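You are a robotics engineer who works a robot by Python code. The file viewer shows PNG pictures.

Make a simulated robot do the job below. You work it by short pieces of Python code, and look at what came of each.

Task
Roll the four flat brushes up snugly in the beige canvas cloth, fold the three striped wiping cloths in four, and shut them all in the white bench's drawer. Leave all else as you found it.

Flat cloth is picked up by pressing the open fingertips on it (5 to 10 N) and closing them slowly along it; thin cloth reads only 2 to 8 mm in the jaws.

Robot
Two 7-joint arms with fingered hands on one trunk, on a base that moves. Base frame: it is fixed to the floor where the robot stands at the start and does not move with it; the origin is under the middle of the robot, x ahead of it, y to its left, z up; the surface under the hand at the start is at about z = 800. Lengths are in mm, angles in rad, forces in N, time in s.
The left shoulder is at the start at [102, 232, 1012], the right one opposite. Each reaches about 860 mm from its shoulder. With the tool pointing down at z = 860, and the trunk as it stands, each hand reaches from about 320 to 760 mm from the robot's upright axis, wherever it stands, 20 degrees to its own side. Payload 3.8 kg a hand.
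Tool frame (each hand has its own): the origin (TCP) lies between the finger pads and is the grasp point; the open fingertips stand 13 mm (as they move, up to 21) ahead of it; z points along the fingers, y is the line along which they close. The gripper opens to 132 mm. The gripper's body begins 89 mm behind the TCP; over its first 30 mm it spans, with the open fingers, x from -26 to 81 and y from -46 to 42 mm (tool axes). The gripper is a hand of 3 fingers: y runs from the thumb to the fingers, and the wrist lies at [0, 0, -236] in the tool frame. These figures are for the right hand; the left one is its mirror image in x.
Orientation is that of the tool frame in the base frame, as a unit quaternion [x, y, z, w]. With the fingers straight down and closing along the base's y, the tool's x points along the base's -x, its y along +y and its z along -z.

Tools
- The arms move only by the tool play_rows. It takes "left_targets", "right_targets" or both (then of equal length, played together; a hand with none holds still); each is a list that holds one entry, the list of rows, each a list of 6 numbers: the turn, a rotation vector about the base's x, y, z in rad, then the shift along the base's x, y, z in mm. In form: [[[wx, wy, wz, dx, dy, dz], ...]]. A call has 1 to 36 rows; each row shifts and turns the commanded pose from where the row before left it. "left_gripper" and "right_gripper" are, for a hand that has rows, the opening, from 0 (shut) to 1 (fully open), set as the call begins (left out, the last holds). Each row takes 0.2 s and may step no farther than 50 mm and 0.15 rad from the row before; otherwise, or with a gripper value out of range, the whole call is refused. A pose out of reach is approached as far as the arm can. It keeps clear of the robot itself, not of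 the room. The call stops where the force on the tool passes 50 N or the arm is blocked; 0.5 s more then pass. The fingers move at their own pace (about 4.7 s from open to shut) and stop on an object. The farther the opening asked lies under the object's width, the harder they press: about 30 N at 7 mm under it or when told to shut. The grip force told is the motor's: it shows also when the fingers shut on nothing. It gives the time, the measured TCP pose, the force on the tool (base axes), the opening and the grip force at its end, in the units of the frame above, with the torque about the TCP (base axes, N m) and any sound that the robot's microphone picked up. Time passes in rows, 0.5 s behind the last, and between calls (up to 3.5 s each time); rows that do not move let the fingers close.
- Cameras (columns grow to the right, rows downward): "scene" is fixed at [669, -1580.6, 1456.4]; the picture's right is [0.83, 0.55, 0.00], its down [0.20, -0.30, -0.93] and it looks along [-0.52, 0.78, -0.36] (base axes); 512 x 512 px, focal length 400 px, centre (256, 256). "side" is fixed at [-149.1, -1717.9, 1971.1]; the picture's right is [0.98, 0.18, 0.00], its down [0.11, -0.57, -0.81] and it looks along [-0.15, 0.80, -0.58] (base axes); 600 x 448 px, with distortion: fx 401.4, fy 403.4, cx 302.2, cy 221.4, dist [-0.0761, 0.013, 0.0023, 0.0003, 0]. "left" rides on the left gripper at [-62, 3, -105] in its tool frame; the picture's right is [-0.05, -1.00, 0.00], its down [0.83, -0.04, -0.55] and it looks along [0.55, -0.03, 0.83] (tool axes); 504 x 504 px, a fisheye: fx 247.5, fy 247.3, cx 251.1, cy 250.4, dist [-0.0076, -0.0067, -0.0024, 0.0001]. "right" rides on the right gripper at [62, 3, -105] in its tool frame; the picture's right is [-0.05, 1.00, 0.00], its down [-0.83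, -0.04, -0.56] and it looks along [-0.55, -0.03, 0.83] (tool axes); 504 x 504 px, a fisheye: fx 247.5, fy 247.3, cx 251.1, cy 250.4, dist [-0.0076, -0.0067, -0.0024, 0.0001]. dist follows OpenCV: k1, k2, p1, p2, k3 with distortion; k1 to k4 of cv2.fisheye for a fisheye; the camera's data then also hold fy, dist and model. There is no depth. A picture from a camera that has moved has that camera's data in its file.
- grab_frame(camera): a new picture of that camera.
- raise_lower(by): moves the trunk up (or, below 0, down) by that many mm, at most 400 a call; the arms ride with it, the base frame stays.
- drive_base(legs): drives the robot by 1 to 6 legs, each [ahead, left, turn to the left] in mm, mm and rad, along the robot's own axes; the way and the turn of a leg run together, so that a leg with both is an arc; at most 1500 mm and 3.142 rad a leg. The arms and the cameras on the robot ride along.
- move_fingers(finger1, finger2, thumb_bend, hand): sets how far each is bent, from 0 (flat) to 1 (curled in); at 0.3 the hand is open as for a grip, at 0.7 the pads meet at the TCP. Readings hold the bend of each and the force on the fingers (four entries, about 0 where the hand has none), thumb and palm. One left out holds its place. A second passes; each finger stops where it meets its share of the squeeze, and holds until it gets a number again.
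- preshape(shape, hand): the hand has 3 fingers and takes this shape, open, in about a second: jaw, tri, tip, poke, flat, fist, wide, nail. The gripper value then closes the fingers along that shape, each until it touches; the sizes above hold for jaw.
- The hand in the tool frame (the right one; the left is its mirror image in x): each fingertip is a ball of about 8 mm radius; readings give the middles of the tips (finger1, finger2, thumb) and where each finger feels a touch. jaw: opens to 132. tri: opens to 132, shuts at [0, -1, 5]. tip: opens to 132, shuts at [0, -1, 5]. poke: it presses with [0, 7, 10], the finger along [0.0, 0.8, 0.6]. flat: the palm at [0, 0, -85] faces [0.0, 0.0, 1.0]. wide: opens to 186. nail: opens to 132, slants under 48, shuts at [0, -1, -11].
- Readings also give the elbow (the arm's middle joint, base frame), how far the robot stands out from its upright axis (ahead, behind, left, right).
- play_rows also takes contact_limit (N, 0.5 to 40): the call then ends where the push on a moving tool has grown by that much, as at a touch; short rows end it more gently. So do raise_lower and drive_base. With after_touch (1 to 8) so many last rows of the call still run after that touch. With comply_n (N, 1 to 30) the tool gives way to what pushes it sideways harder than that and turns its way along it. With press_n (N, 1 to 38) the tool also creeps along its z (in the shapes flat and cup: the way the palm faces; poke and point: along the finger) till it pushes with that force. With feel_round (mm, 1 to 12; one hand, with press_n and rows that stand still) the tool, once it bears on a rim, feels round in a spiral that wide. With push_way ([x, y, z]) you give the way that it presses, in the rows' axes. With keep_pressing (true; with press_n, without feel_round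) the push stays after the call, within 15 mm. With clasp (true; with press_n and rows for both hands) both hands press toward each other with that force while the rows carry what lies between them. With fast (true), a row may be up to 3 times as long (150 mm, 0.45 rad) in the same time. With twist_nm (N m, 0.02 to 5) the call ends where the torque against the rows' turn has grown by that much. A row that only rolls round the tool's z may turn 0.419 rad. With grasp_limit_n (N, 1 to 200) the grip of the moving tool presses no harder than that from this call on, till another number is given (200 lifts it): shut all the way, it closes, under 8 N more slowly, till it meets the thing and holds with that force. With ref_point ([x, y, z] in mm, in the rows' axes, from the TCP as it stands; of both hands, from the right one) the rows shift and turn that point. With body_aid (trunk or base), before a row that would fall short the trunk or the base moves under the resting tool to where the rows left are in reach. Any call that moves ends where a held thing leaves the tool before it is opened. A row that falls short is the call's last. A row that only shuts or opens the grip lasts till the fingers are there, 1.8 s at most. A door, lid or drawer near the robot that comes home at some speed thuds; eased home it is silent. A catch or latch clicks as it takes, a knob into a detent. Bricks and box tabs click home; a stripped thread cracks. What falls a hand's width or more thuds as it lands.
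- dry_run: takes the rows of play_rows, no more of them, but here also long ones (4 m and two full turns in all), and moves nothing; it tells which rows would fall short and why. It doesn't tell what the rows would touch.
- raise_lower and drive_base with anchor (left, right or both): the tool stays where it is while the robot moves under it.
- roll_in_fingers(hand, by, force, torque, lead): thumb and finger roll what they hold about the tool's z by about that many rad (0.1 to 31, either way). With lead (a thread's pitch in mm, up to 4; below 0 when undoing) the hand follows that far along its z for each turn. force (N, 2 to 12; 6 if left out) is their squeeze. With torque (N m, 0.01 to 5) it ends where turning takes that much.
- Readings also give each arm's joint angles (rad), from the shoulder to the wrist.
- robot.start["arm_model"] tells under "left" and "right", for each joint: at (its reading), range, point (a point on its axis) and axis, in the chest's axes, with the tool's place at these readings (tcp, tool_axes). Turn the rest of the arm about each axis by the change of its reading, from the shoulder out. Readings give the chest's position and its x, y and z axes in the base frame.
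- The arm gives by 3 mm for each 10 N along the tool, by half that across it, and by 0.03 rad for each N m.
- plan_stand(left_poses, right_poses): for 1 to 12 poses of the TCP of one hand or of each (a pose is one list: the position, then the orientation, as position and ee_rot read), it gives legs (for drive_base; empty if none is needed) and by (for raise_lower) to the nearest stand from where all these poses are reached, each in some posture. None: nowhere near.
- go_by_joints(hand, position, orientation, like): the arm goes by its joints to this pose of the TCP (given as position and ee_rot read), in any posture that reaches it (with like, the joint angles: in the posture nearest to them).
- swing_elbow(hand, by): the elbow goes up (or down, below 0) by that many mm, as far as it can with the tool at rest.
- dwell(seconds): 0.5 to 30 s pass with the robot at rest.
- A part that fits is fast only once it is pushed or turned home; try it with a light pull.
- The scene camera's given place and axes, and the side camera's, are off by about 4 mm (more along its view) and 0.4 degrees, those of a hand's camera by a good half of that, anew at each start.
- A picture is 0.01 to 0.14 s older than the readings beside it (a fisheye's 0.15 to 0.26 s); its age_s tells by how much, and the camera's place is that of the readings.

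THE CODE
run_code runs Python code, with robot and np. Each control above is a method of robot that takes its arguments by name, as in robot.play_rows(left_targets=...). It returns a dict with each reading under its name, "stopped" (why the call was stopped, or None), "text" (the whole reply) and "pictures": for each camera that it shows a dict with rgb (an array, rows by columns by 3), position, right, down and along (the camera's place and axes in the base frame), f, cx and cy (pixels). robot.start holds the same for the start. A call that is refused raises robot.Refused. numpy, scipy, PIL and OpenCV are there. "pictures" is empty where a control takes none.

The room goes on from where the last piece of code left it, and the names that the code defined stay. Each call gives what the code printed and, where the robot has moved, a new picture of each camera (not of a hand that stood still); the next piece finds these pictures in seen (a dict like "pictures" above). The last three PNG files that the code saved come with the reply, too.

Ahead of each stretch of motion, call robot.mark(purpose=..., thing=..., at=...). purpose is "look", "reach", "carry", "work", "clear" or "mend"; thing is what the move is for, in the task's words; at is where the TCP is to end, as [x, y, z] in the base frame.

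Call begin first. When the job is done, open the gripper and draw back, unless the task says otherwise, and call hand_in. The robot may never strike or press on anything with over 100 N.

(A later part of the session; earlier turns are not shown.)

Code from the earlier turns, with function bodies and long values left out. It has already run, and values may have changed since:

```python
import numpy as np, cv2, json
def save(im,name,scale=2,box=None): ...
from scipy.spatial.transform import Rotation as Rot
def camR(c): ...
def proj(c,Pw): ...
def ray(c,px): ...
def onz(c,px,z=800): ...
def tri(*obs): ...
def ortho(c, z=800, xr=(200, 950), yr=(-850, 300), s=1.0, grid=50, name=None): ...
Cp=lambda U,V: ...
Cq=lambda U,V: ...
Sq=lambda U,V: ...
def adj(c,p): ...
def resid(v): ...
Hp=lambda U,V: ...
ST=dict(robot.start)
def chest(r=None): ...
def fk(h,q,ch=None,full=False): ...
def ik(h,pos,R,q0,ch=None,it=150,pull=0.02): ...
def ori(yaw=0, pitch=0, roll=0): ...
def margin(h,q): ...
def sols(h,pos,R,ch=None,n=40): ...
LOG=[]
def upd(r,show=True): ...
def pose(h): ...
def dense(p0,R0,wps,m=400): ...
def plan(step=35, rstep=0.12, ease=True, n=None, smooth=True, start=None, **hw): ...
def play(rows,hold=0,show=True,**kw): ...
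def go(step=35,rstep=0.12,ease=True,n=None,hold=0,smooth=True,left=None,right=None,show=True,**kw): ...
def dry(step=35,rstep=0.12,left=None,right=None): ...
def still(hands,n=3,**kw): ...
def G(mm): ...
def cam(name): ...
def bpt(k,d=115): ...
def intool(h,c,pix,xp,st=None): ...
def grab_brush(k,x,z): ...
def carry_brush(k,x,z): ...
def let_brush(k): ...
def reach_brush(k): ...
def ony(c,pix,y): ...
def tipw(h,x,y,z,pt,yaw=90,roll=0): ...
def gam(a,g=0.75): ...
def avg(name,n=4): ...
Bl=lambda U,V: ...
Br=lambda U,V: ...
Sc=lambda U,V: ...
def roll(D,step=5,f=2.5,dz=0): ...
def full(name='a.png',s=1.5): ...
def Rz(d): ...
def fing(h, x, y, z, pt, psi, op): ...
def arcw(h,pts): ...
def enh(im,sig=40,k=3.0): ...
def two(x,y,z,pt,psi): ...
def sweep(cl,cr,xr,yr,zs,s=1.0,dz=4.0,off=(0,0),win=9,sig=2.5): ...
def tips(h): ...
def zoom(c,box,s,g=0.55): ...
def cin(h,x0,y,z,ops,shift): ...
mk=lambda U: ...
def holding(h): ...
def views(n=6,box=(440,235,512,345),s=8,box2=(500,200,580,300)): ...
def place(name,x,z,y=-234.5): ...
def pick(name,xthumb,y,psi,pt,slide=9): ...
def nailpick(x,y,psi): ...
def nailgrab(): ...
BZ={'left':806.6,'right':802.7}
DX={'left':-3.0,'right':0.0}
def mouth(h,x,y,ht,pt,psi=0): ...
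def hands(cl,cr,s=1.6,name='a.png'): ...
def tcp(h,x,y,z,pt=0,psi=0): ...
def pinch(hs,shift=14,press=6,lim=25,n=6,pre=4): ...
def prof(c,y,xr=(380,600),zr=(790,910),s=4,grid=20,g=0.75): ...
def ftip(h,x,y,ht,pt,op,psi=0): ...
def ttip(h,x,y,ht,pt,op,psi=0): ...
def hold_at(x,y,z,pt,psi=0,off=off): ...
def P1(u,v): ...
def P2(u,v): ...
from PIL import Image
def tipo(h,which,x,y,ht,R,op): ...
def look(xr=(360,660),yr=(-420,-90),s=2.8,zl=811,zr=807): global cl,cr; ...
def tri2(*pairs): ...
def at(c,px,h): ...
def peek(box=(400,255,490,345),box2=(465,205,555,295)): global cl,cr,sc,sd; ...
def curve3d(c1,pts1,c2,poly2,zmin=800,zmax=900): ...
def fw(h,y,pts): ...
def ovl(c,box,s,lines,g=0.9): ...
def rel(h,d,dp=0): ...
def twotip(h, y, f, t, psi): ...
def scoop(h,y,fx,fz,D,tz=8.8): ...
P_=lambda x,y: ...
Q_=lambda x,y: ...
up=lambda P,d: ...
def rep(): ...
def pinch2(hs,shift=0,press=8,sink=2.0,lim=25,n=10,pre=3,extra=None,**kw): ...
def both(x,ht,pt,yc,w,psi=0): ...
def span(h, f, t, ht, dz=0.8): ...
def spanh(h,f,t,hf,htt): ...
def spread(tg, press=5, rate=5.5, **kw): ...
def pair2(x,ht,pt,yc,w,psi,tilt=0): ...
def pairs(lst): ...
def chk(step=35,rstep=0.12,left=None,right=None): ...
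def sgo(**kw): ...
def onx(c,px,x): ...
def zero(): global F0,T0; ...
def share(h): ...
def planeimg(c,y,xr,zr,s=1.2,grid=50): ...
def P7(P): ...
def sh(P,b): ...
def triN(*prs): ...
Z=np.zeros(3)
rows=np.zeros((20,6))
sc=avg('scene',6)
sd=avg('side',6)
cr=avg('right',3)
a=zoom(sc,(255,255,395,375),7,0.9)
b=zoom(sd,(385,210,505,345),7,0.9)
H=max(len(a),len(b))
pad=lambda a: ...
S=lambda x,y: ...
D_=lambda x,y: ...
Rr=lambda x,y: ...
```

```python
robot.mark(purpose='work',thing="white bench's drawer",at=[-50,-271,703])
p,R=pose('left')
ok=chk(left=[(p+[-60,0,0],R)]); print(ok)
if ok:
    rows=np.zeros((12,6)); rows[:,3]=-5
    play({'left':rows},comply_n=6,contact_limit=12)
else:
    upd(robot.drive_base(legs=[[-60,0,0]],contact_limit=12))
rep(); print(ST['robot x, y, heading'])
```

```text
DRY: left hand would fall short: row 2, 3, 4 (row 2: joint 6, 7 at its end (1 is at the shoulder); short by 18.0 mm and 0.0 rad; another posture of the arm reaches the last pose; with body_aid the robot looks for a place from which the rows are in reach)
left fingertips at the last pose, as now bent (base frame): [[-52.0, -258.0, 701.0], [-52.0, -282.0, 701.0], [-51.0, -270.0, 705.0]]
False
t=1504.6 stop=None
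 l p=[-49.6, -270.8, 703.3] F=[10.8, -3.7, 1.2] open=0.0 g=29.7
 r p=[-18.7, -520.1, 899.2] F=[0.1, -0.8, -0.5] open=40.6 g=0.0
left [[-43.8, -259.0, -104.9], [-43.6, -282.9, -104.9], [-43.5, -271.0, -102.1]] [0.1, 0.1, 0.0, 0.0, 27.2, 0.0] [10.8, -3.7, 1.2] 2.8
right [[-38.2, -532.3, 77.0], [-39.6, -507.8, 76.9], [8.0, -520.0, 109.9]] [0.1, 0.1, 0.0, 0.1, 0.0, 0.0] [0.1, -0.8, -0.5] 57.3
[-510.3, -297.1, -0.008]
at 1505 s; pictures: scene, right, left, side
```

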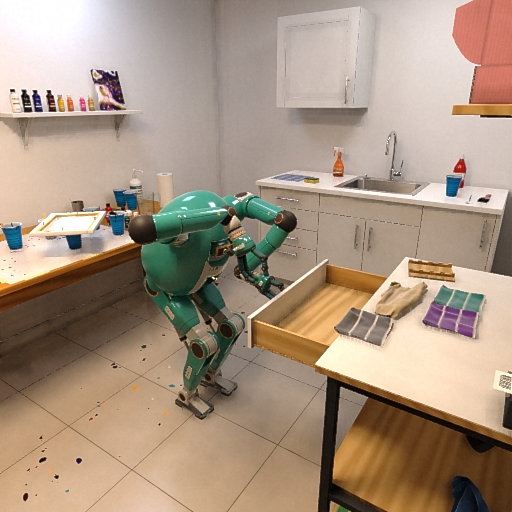

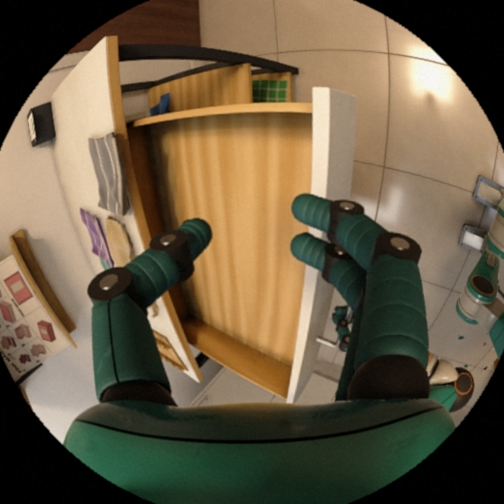

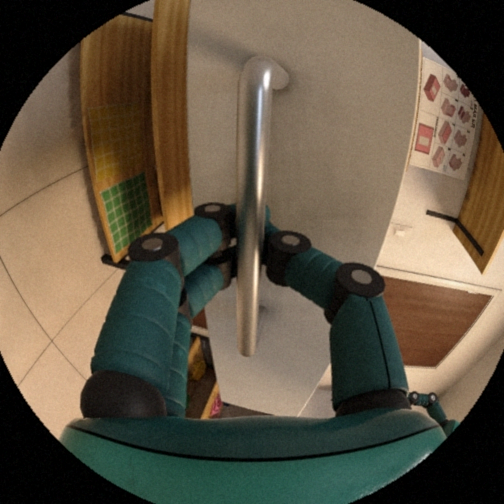

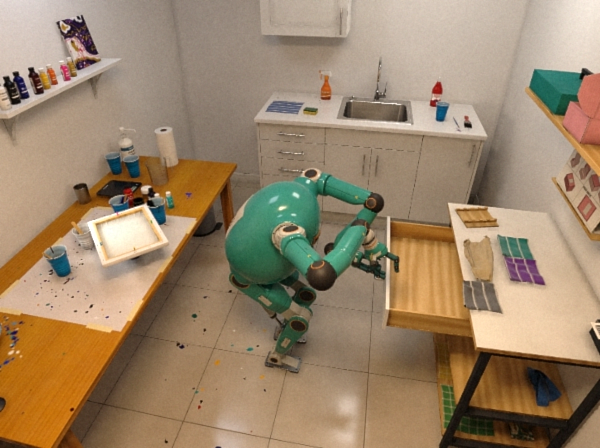

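```python
cr=avg('right',3); sc=avg('scene',3); sd=avg('side',3)
Image.fromarray(ortho(cr,670,(-60,460),(-640,80),s=1.6,grid=50)).save('c.png')
Image.fromarray(np.hstack([planeimg(sd,-297,(-800,100),(300,1300),1.0,50),planeimg(sc,-297,(-800,100),(300,1300),1.0,50)])).save('b.png')
p,R=pose('left'); print(ST['left_joint angles'],ST['right_joint angles'],ST['chest position'])
Lw=[(p+[-22,0,8],ori(90,68)),(p+[-34,0,45],ori(90,52)),(p+[-20,30,130],ori(90,30)),(np.array([-30,-205,930.]),ori(90,22))]
print(chk(left=Lw))
```

```text
[2.272, 0.147, -2.335, 2.183, -2.628, 2.005, 2.896] [2.299, 1.625, -1.384, 2.436, 1.346, -1.377, -1.759] [-454.6, -297.7, 995.6]
True
at 1505 s; pictures: scene, side, c.png, b.png
```

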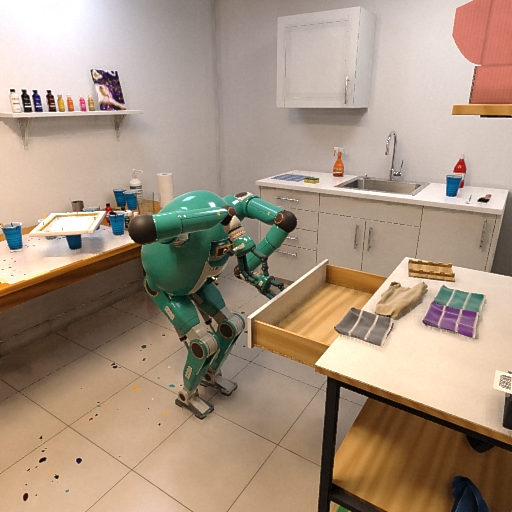

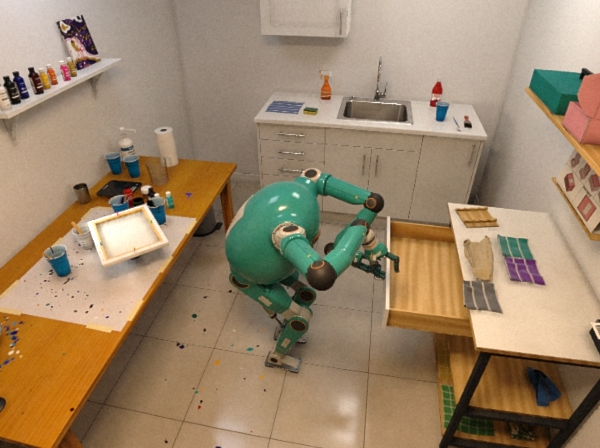

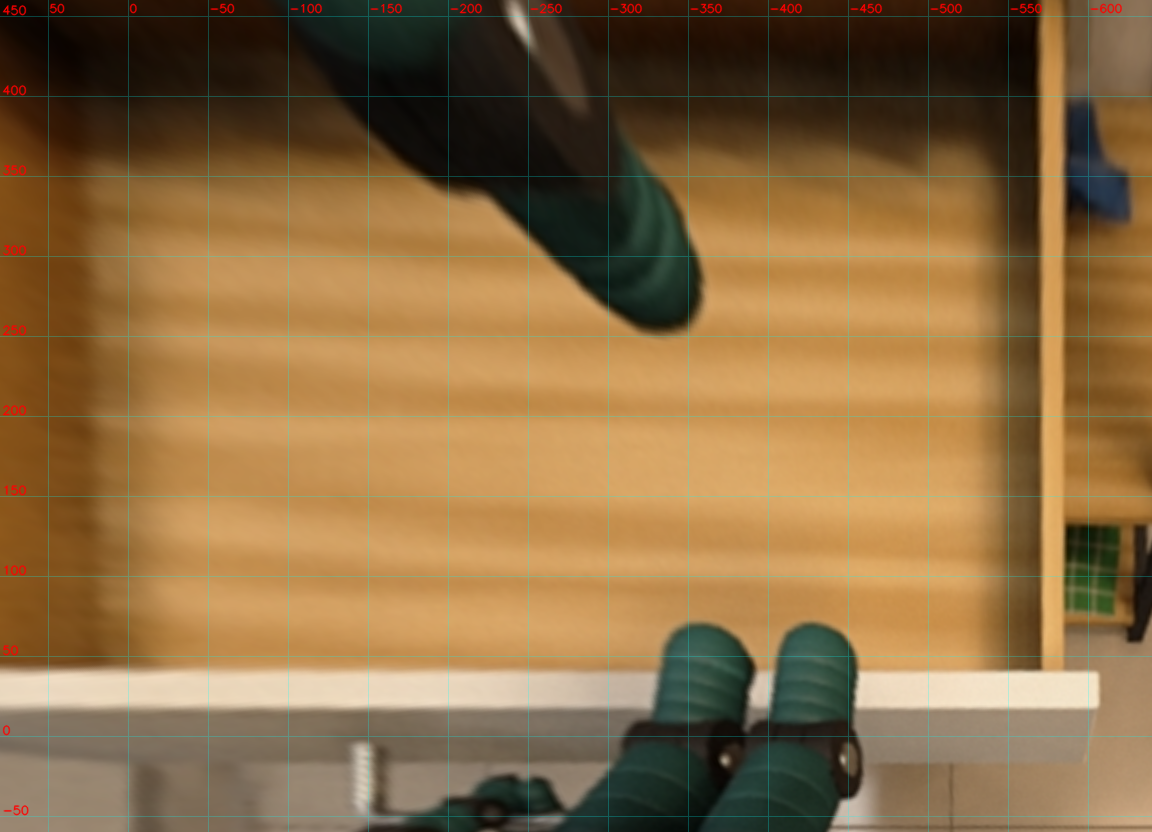

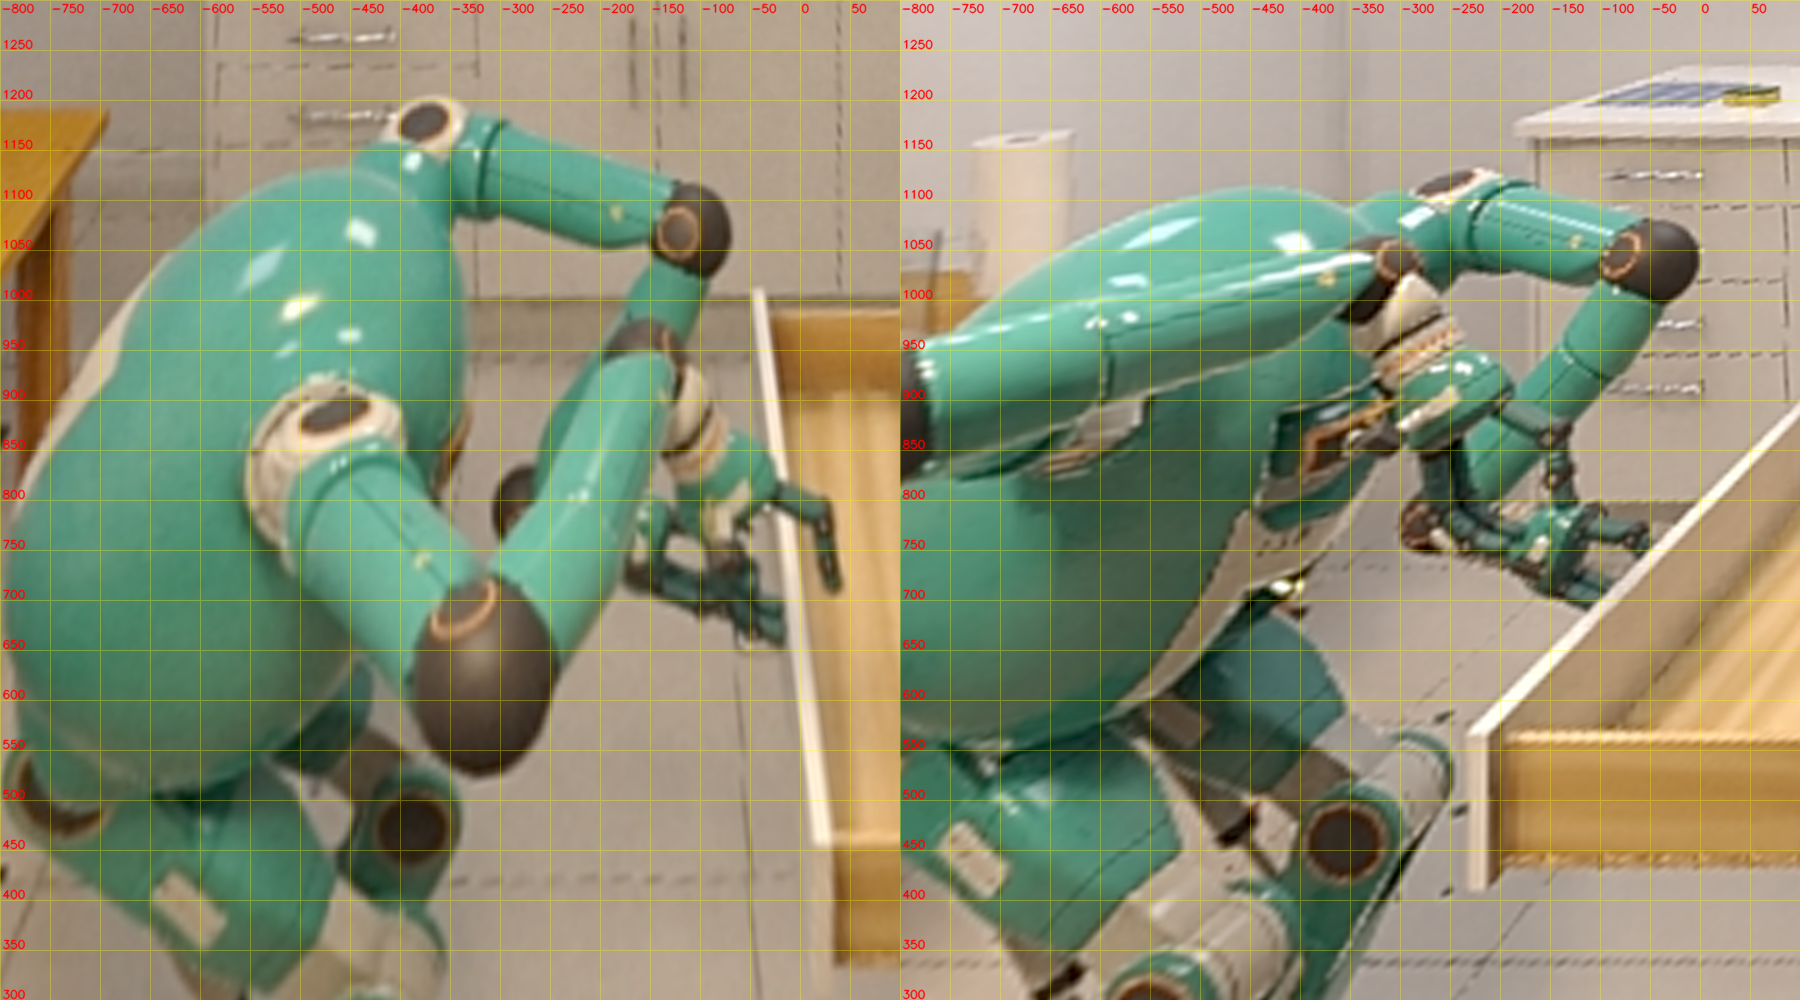

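```python
robot.mark(purpose='clear',thing='drawer handle',at=[-20,-237,935])
p,R=pose('left')
go(left=[(p+[2,0,0],R)],n=5,ease=False,left_gripper=G(44)); rep()
p,R=pose('left'); pr,Rr_=pose('right')
Lw=[(p+[-24,0,8],ori(90,68)),(p+[-36,0,45],ori(90,52)),(p+[-22,15,130],ori(90,30)),(np.array([-13,-237,934.]),ori(90,22))]
Rw=[(pr,Rr_),(pr+[0,10,3],ori(90,33)),(pr+[4,80,18],ori(90,27)),(np.array([-10,-357,930.]),ori(90,22.6))]
sgo(left=Lw,right=Rw,step=28); rep(); print(ST['left_joint angles'],ST['right_joint angles'])
```

```text
t=1507.7 stop=None
 l p=[-48.3, -271.0, 703.7] F=[0.3, 0.3, 0.3] open=45.1 g=0.0
 r p=[-19.7, -520.0, 899.6] F=[0.0, -0.8, -0.4] open=40.6 g=0.0
left [[-48.9, -258.5, -133.2], [-47.7, -283.0, -134.1], [-32.6, -271.3, -72.7]] [0.0, 0.0, 0.0, 0.0, 0.0, 0.0] [0.3, 0.3, 0.3] 63.0
right [[-39.2, -532.3, 77.4], [-40.5, -507.8, 77.3], [7.0, -519.9, 110.3]] [0.1, 0.1, 0.1, 0.0, 0.1, 0.1] [0.0, -0.8, -0.4] 57.3
t=1510.7 stop=None
 l p=[-13.0, -236.5, 934.7] F=[-0.2, 0.4, 0.5] open=44.4 g=0.0
 r p=[-10.3, -356.6, 930.1] F=[0.0, -0.7, -0.2] open=40.6 g=0.0
left [[-36.3, -223.9, 112.6], [-36.3, -248.5, 111.1], [20.0, -236.7, 135.9]] [0.1, 0.0, 0.1, 0.0, 0.0, 0.0] [-0.2, 0.4, 0.5] 61.2
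right [[-33.4, -368.9, 112.4], [-34.7, -344.4, 112.5], [18.6, -356.5, 135.0]] [0.0, 0.1, 0.1, 0.0, 0.0, 0.0] [0.0, -0.7, -0.2] 57.3
[2.651, 1.054, -1.595, 2.019, -1.429, 1.415, 1.51] [2.445, 1.019, -1.349, 2.018, 1.599, -1.578, -1.602]
at 1511 s; pictures: scene, right, left, side
```

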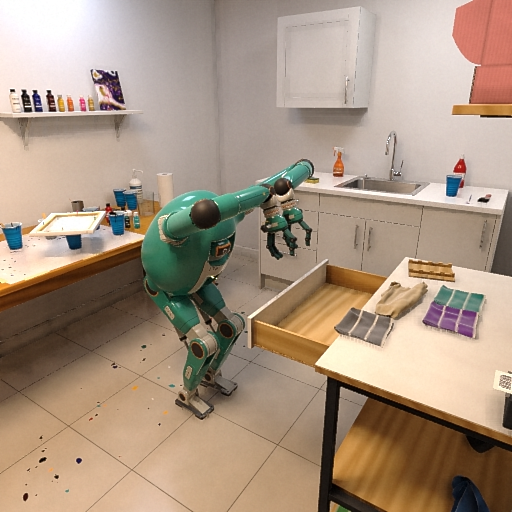

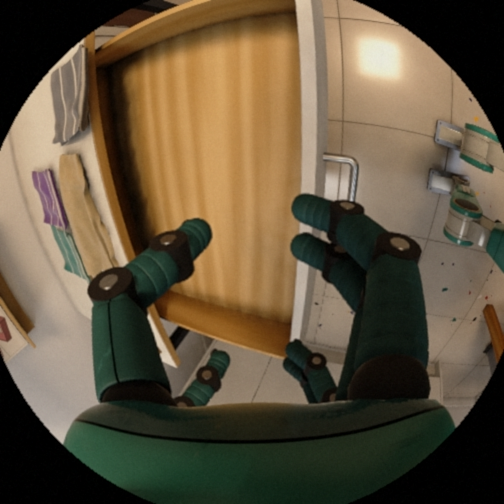

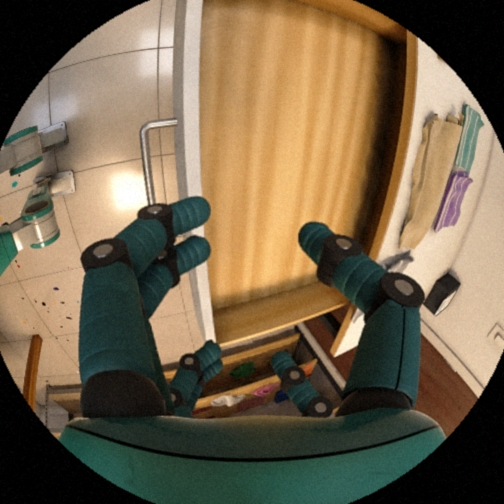

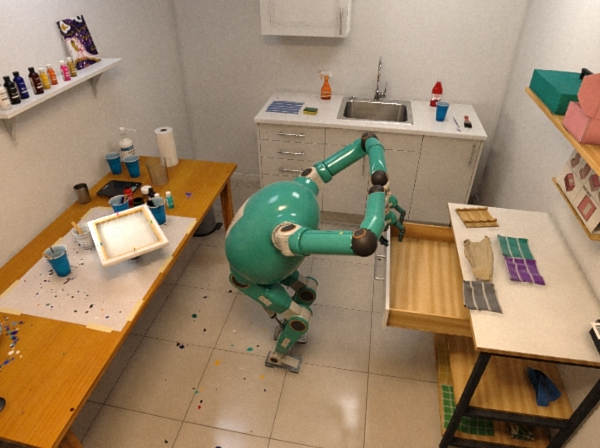

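```python
FL=670-803.   # drawer floor as height over the bench top
def emu(b,lst):
    b0=np.array(ST['robot x, y, heading'][:2]); d=b0-np.array(b)
    return pairs([(a[0]+d[0],a[1],a[2],a[3]+d[1],*a[4:]) for a in lst])
for bx in (-215,-235):
  b=(bx,-238)
  print(b,'roll',chk(step=60,rstep=0.14,**emu(b,[(300,10,39,-238,120,0),(230,20,30,-238,120,0),(170,FL+70,10,-238,120,0),(120,FL+35,-10,-238,120,0),(75,FL+16,-25,-238,120,0)])))
  print(b,'far',chk(step=60,rstep=0.14,**emu(b,[(520,30,25,-238,110,0),(520,12,25,-238,110,0)])))
  print(b,'grey',chk(step=60,rstep=0.14,**emu(b,[(290,10,45,-497,105,0,1.5),(280,FL+140,30,-490,105,0,1.5),(150,FL+20,15,-490,105,0,1.5)])))
```

```text
(-215, -238) roll True
(-215, -238) far True
DRY: right hand would fall short: row 21 (row 21: joint 4 at its end (1 is at the shoulder); short by 17.0 mm and 0.017 rad; another posture of the arm reaches the last pose; with body_aid the robot looks for a place from which the rows are in reach)
left fingertips at the last pose, as now bent (base frame): [[-177.0, -485.0, 685.0], [-177.0, -509.0, 684.0], [-119.0, -496.0, 702.0]]
right fingertips a
(-215, -238) grey False
(-235, -238) roll True
(-235, -238) far True
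(-235, -238) grey True
at 1511 s; pictures: scene, side
```

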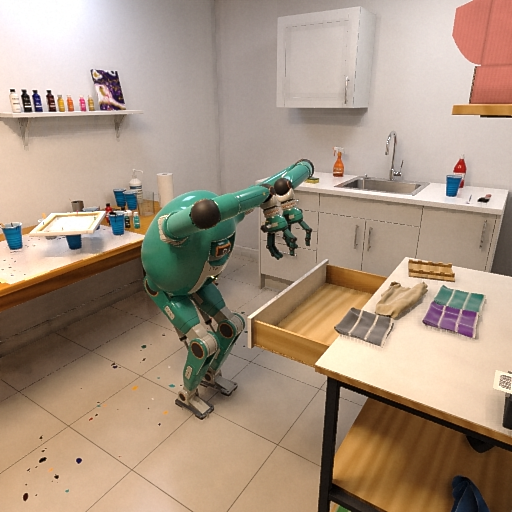

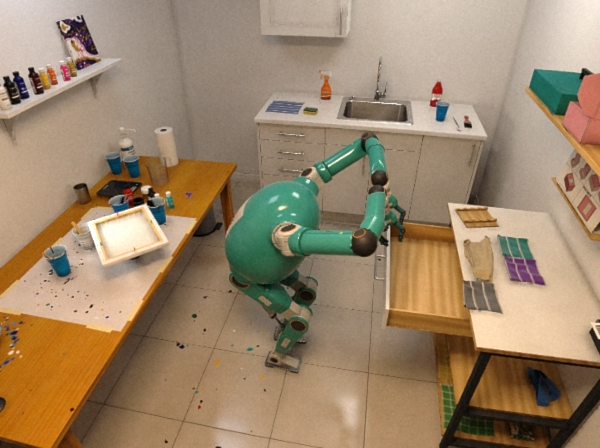

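```python
def drive_to(x,y,th=0,**kw):
    b=ST['robot x, y, heading']; c,s=np.cos(b[2]),np.sin(b[2]); dx,dy=x-b[0],y-b[1]
    upd(robot.drive_base(legs=[[c*dx+s*dy,-s*dx+c*dy,th-b[2]]],**kw)); print(ST['robot x, y, heading'])
robot.mark(purpose='reach',thing='roll of brushes in the canvas cloth',at=[265,-240,930])
drive_to(-235,-242); rep()
look((290,530),(-440,-60),2.6,822,818)
sc=avg('scene',3); sd=avg('side',3)
Image.fromarray(np.hstack([zoom(sc,(200,200,400,420),4.5,0.9),zoom(sd,(330,160,530,380),4.5,0.9)])).save('b.png')
```

```text
t=1513.0 stop=None
 l p=[263.0, -174.9, 934.2] F=[-0.3, 0.3, 0.6] open=44.4 g=0.1
 r p=[267.3, -295.1, 929.4] F=[0.1, -0.5, -0.5] open=40.6 g=0.1
[-236.4, -241.1, 0.001]
left [[239.6, -162.6, 112.1], [239.8, -187.1, 110.6], [296.0, -174.8, 135.4]] [0.0, 0.0, 0.1, 0.0, 0.1, 0.0] [-0.3, 0.3, 0.6] 61.2
right [[244.2, -307.6, 111.8], [242.7, -283.1, 111.8], [296.2, -294.8, 134.2]] [0.1, 0.0, 0.0, 0.0, 0.0, 0.0] [0.1, -0.5, -0.5] 57.3
at 1513 s; pictures: scene, right, left, side, a.png, c.png, b.png
```

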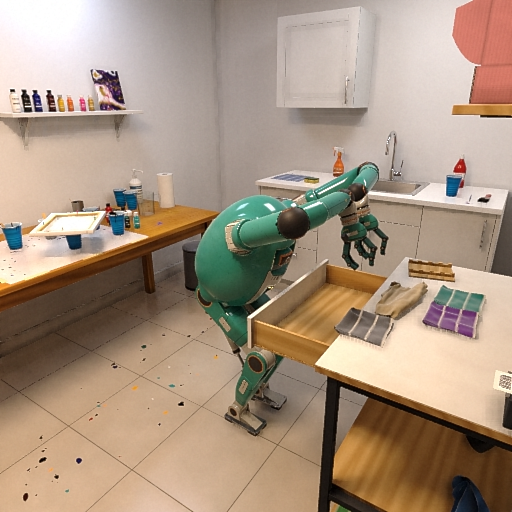

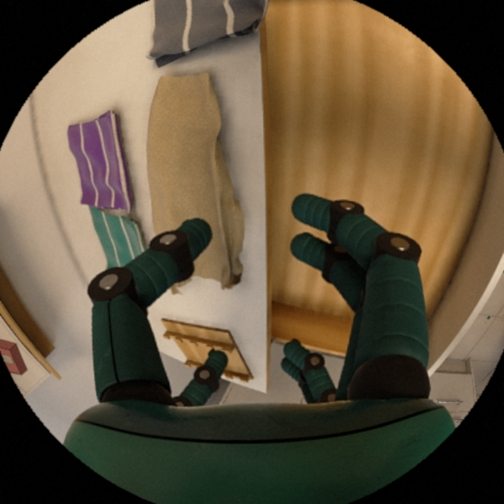

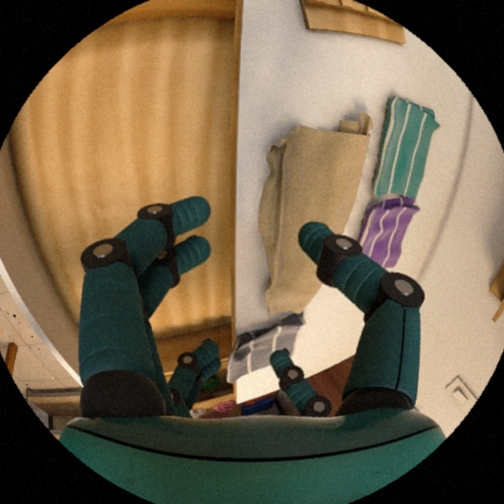

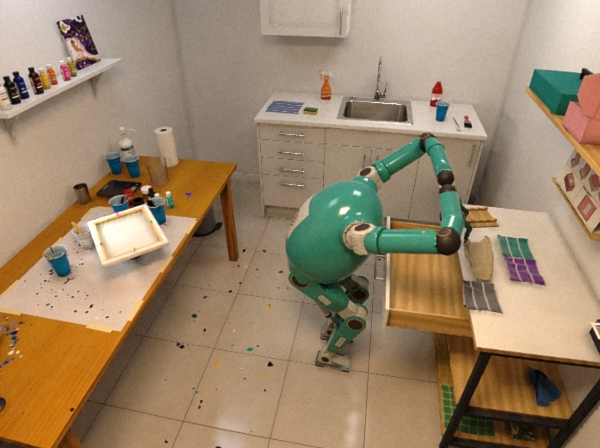

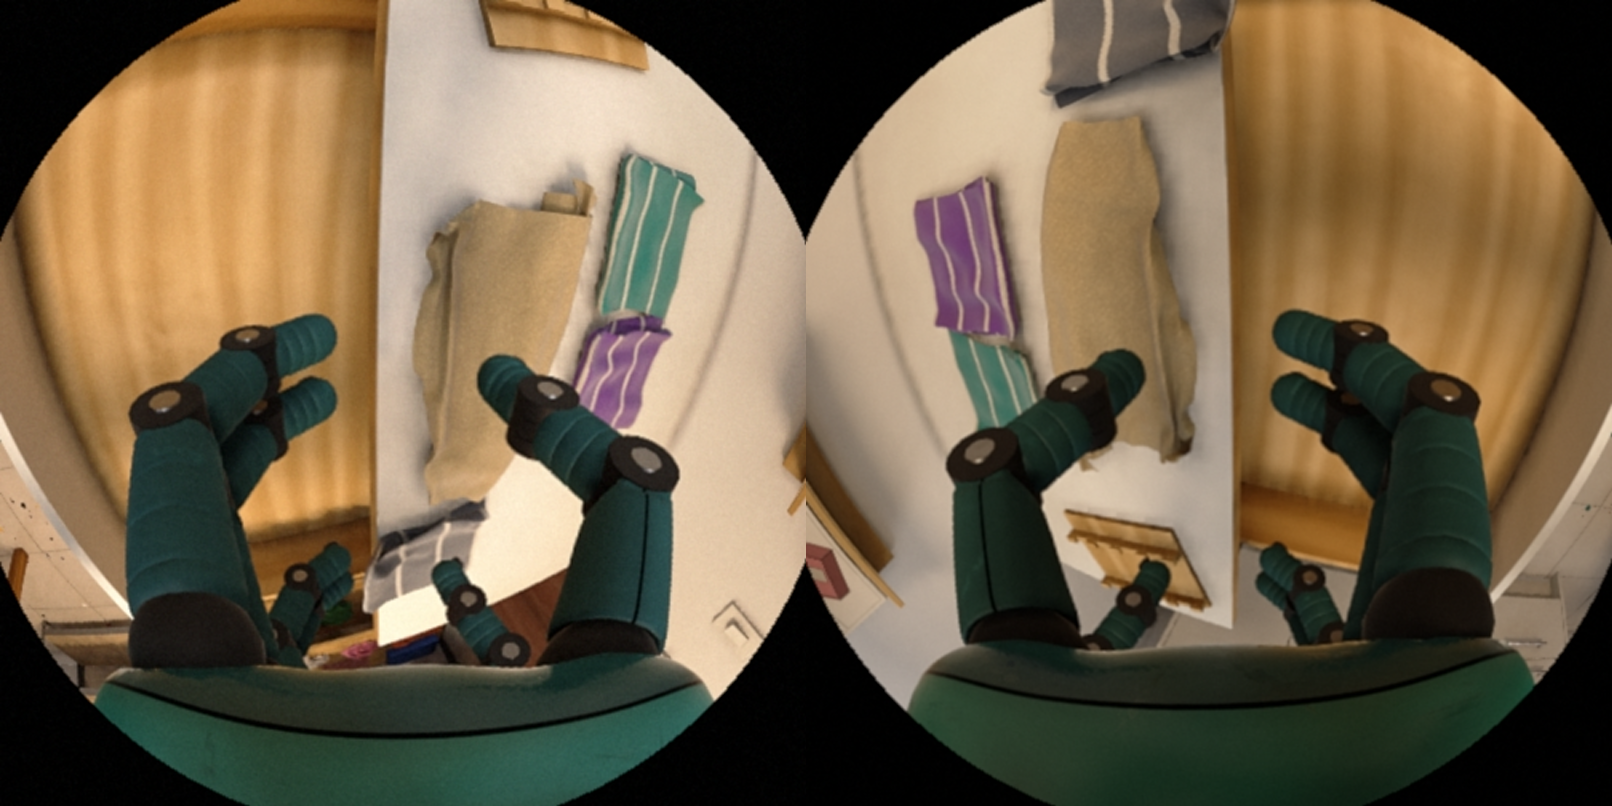

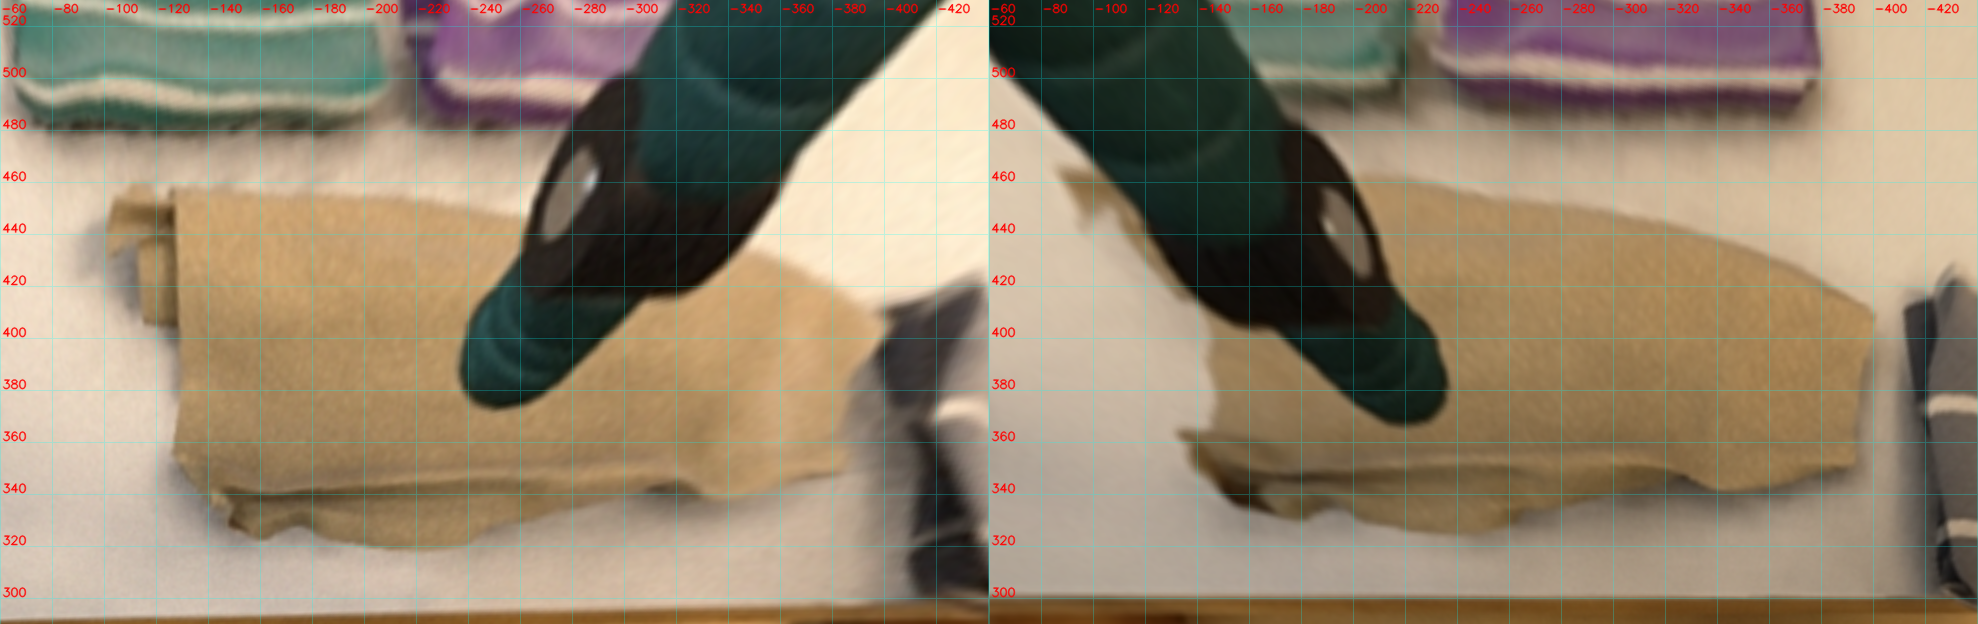

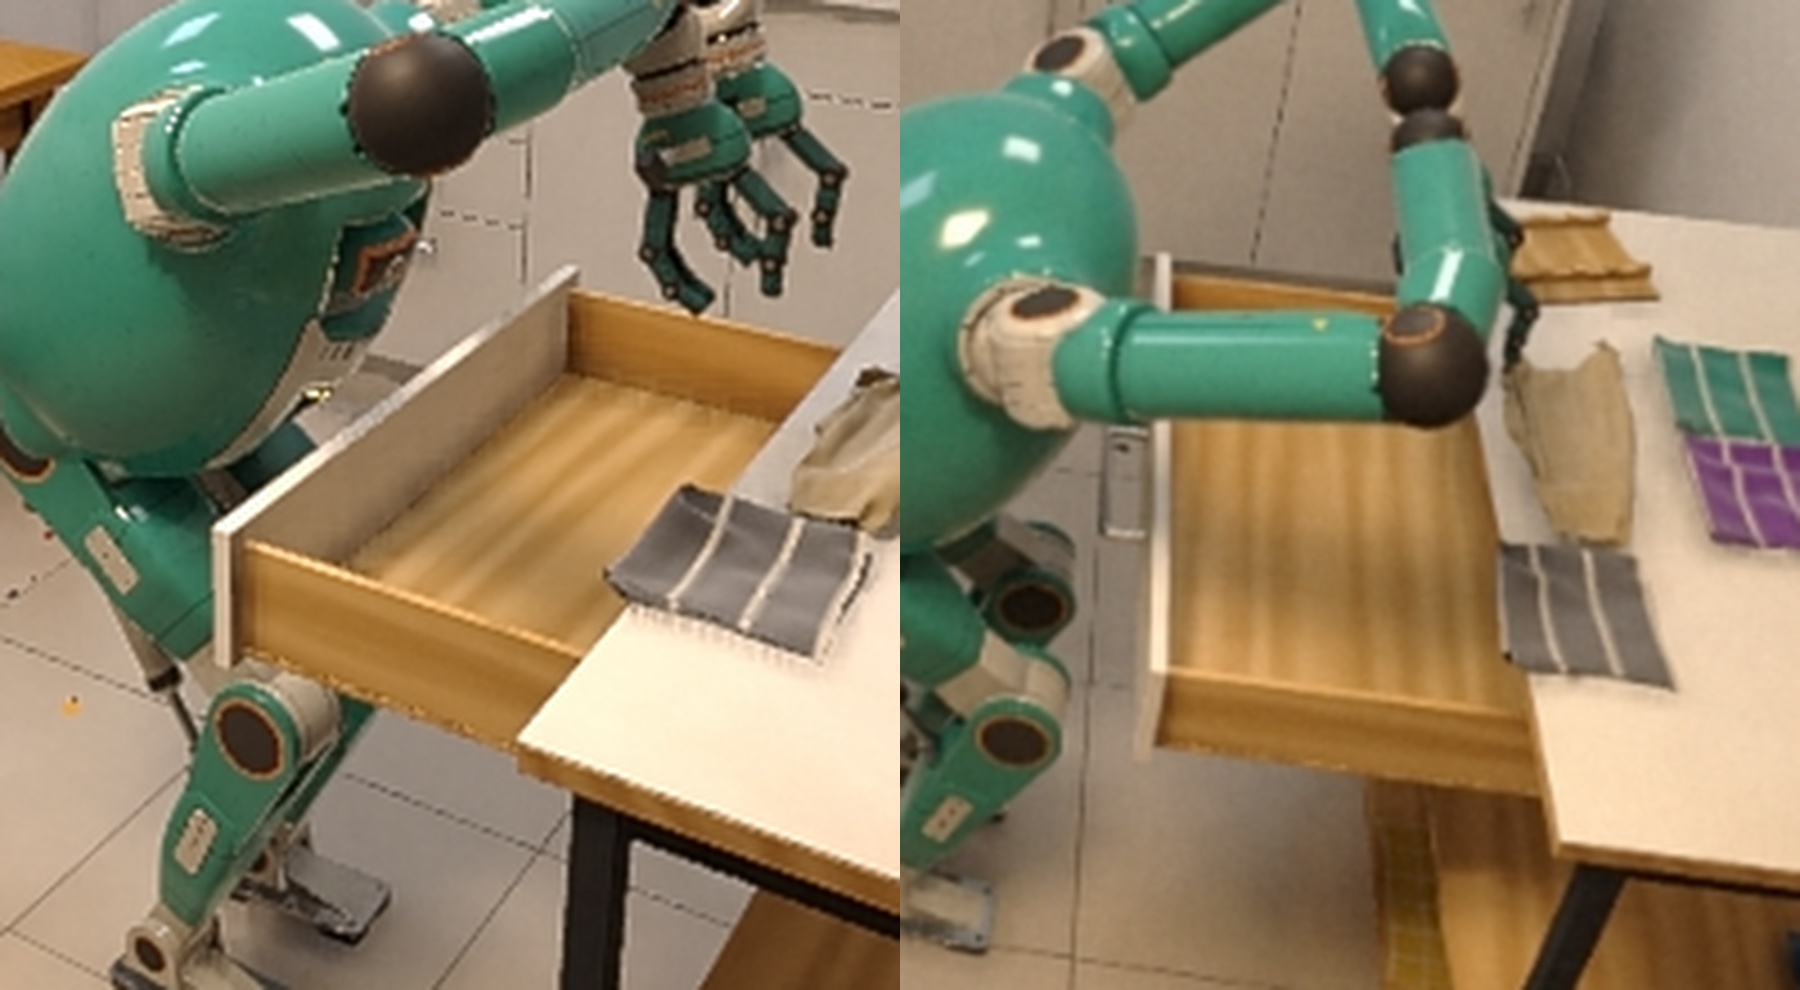

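```python
def ltips(e,h):
    p=np.array(e[h+'_position']);R=Rot.from_quat(e[h+'_ee_rot']).as_matrix(); T=np.array([p+R@np.array(t) for t in e[h+'_fingertips']])-[DX[h],0,BZ[h]]
    pt=np.degrees(np.arctan2(R[0,2],-R[2,2])); return T,pt
idx=[i for i,e in enumerate(LOG) if 'left_fingertips' in e and 'right_fingertips' in e and ltips(e,'left')[0][:2,2].mean()<-3 and e['clock']<1450]
print(len(LOG),idx)
i0=idx[0]-10;i1=idx[-1]+16
for i in range(i0,min(i1,i0+90)):
    e=LOG[i]
    if 'left_fingertips' not in e: continue
    s='%d t=%.0f '%(i,e['clock'])
    for h in('left','right'):
        T,pt=ltips(e,h); f=T[:2].mean(0); s+='| y%.0f F(%.0f,%.0f) T(%.0f,%.0f) p%.0f o%.0f g%.0f Fz%.1f '%(T[2,1],f[0],f[2],T[2,0],T[2,2],pt,e[h+'_opening'],e[h+'_grasp_force'],e[h+'_force'][2])
    print(s)
```

```text
585 [381, 382, 383, 384]
371 t=982 | y-180 F(415,27) T(435,33) p12 o4 g0 Fz1.0 | y-330 F(412,29) T(434,34) p12 o6 g0 Fz-0.2 
372 t=983 | y-182 F(415,10) T(435,15) p12 o4 g0 Fz1.4 | y-336 F(412,9) T(433,15) p12 o5 g0 Fz0.0 
373 t=984 | y-183 F(416,8) T(436,13) p12 o4 g0 Fz2.8 | y-335 F(412,8) T(433,13) p12 o5 g0 Fz6.1 
374 t=987 | y-182 F(344,7) T(364,12) p12 o4 g0 Fz14.6 | y-334 F(341,8) T(363,13) p13 o4 g0 Fz14.4 
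375 t=989 | y-181 F(407,36) T(480,66) p22 o62 g0 Fz0.6 | y-300 F(377,35) T(451,65) p21 o63 g0 Fz-0.3 
376 t=993 | y-183 F(405,37) T(478,67) p21 o62 g0 Fz0.7 | y-301 F(375,36) T(449,65) p21 o63 g0 Fz-0.3 
377 t=994 | y-180 F(375,9) T(448,39) p22 o62 g0 Fz0.9 | y-298 F(386,10) T(459,40) p22 o63 g0 Fz0.0 
378 t=996 | y-180 F(375,9) T(448,38) p22 o61 g0 Fz4.4 | y-299 F(387,8) T(460,37) p22 o61 g0 Fz4.9 
379 t=998 | y-179 F(310,7) T(383,38) p22 o62 g0 Fz3.1 | y-299 F(315,8) T(388,38) p22 o61 g0 Fz8.0 
380 t=1001 | y-179 F(302,7) T(404,49) p22 o95 g0 Fz3.6 | y-298 F(300,6) T(405,47) p21 o97 g0 Fz4.4 
381 t=1004 | y-178 F(296,-15) T(398,27) p21 o94 g0 Fz1.2 | y-298 F(297,-16) T(400,26) p21 o95 g0 Fz1.6 
382 t=1006 | y-178 F(295,-13) T(402,11) p12 o93 g0 Fz1.2 | y-298 F(297,-14) T(404,10) p12 o92 g0 Fz-1.1 
383 t=1009 | y-179 F(295,-13) T(342,7) p21 o38 g2 Fz2.5 | y-298 F(297,-14) T(358,9) p19 o51 g9 Fz0.0 
384 t=1012 | y-178 F(294,-9) T(313,6) p37 o13 g4 Fz1.2 | y-298 F(295,-12) T(315,7) p37 o18 g5 Fz0.0 
385 t=1016 | y-178 F(407,71) T(427,90) p39 o11 g1 Fz0.6 | y-298 F(405,69) T(427,89) p39 o14 g1 Fz-0.9 
386 t=1020 | y-178 F(476,11) T(503,14) p2 o11 g0 Fz0.6 | y-297 F(473,11) T(503,13) p2 o14 g0 Fz-0.5 
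387 t=1022 | y-178 F(447,11) T(535,12) p-0 o72 g0 Fz0.5 | y-299 F(446,10) T(535,12) p-0 o72 g0 Fz-0.2 
388 t=1024 | y-181 F(427,68) T(515,69) p-0 o72 g0 Fz1.3 | y-326 F(426,67) T(516,69) p0 o72 g0 Fz-0.2 
389 t=1027 | y-183 F(427,67) T(515,68) p-0 o72 g0 Fz1.0 | y-326 F(427,67) T(516,69) p0 o72 g0 Fz-0.1 
390 t=1029 | y-213 F(410,37) T(453,37) p-0 o26 g0 Fz0.7 | y-378 F(417,36) T(458,38) p0 o23 g0 Fz-0.3 
391 t=1031 | y-218 F(410,9) T(453,9) p-0 o26 g0 Fz1.1 | y-381 F(415,8) T(456,9) p0 o23 g0 Fz0.5 
392 t=1032 | y-218 F(410,8) T(453,9) p0 o26 g0 Fz5.5 | y-380 F(415,8) T(457,9) p0 o23 g0 Fz6.4 
393 t=1034 | y-218 F(436,8) T(447,9) p0 o0 g25 Fz4.4 | y-381 F(440,9) T(449,10) p0 o0 g25 Fz3.7 
394 t=1038 | y-215 F(591,53) T(602,54) p0 o0 g25 Fz0.7 | y-381 F(592,50) T(588,52) p-0 o0 g25 Fz-0.1 
395 t=1041 | y-213 F(615,12) T(626,14) p-0 o0 g25 Fz1.0 | y-374 F(563,65) T(607,66) p-0 o26 g0 Fz-0.2 
396 t=1043 | y-212 F(600,15) T(644,15) p-0 o26 g0 Fz1.0 | y-370 F(550,68) T(593,69) p0 o26 g0 Fz-0.3 
397 t=1045 | y-166 F(430,71) T(506,74) p0 o59 g0 Fz1.1 | y-344 F(431,72) T(508,73) p0 o59 g0 Fz-0.1 
398 t=1048 | y-180 F(476,27) T(530,15) p-13 o38 g0 Fz1.2 | y-306 F(481,26) T(528,16) p-14 o30 g0 Fz0.1 
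399 t=1049 | y-179 F(477,24) T(531,13) p-13 o38 g0 Fz1.3 | y-306 F(482,22) T(529,13) p-13 o30 g0 Fz0.1
at 1513 s; pictures: none, as the robot has not moved
```

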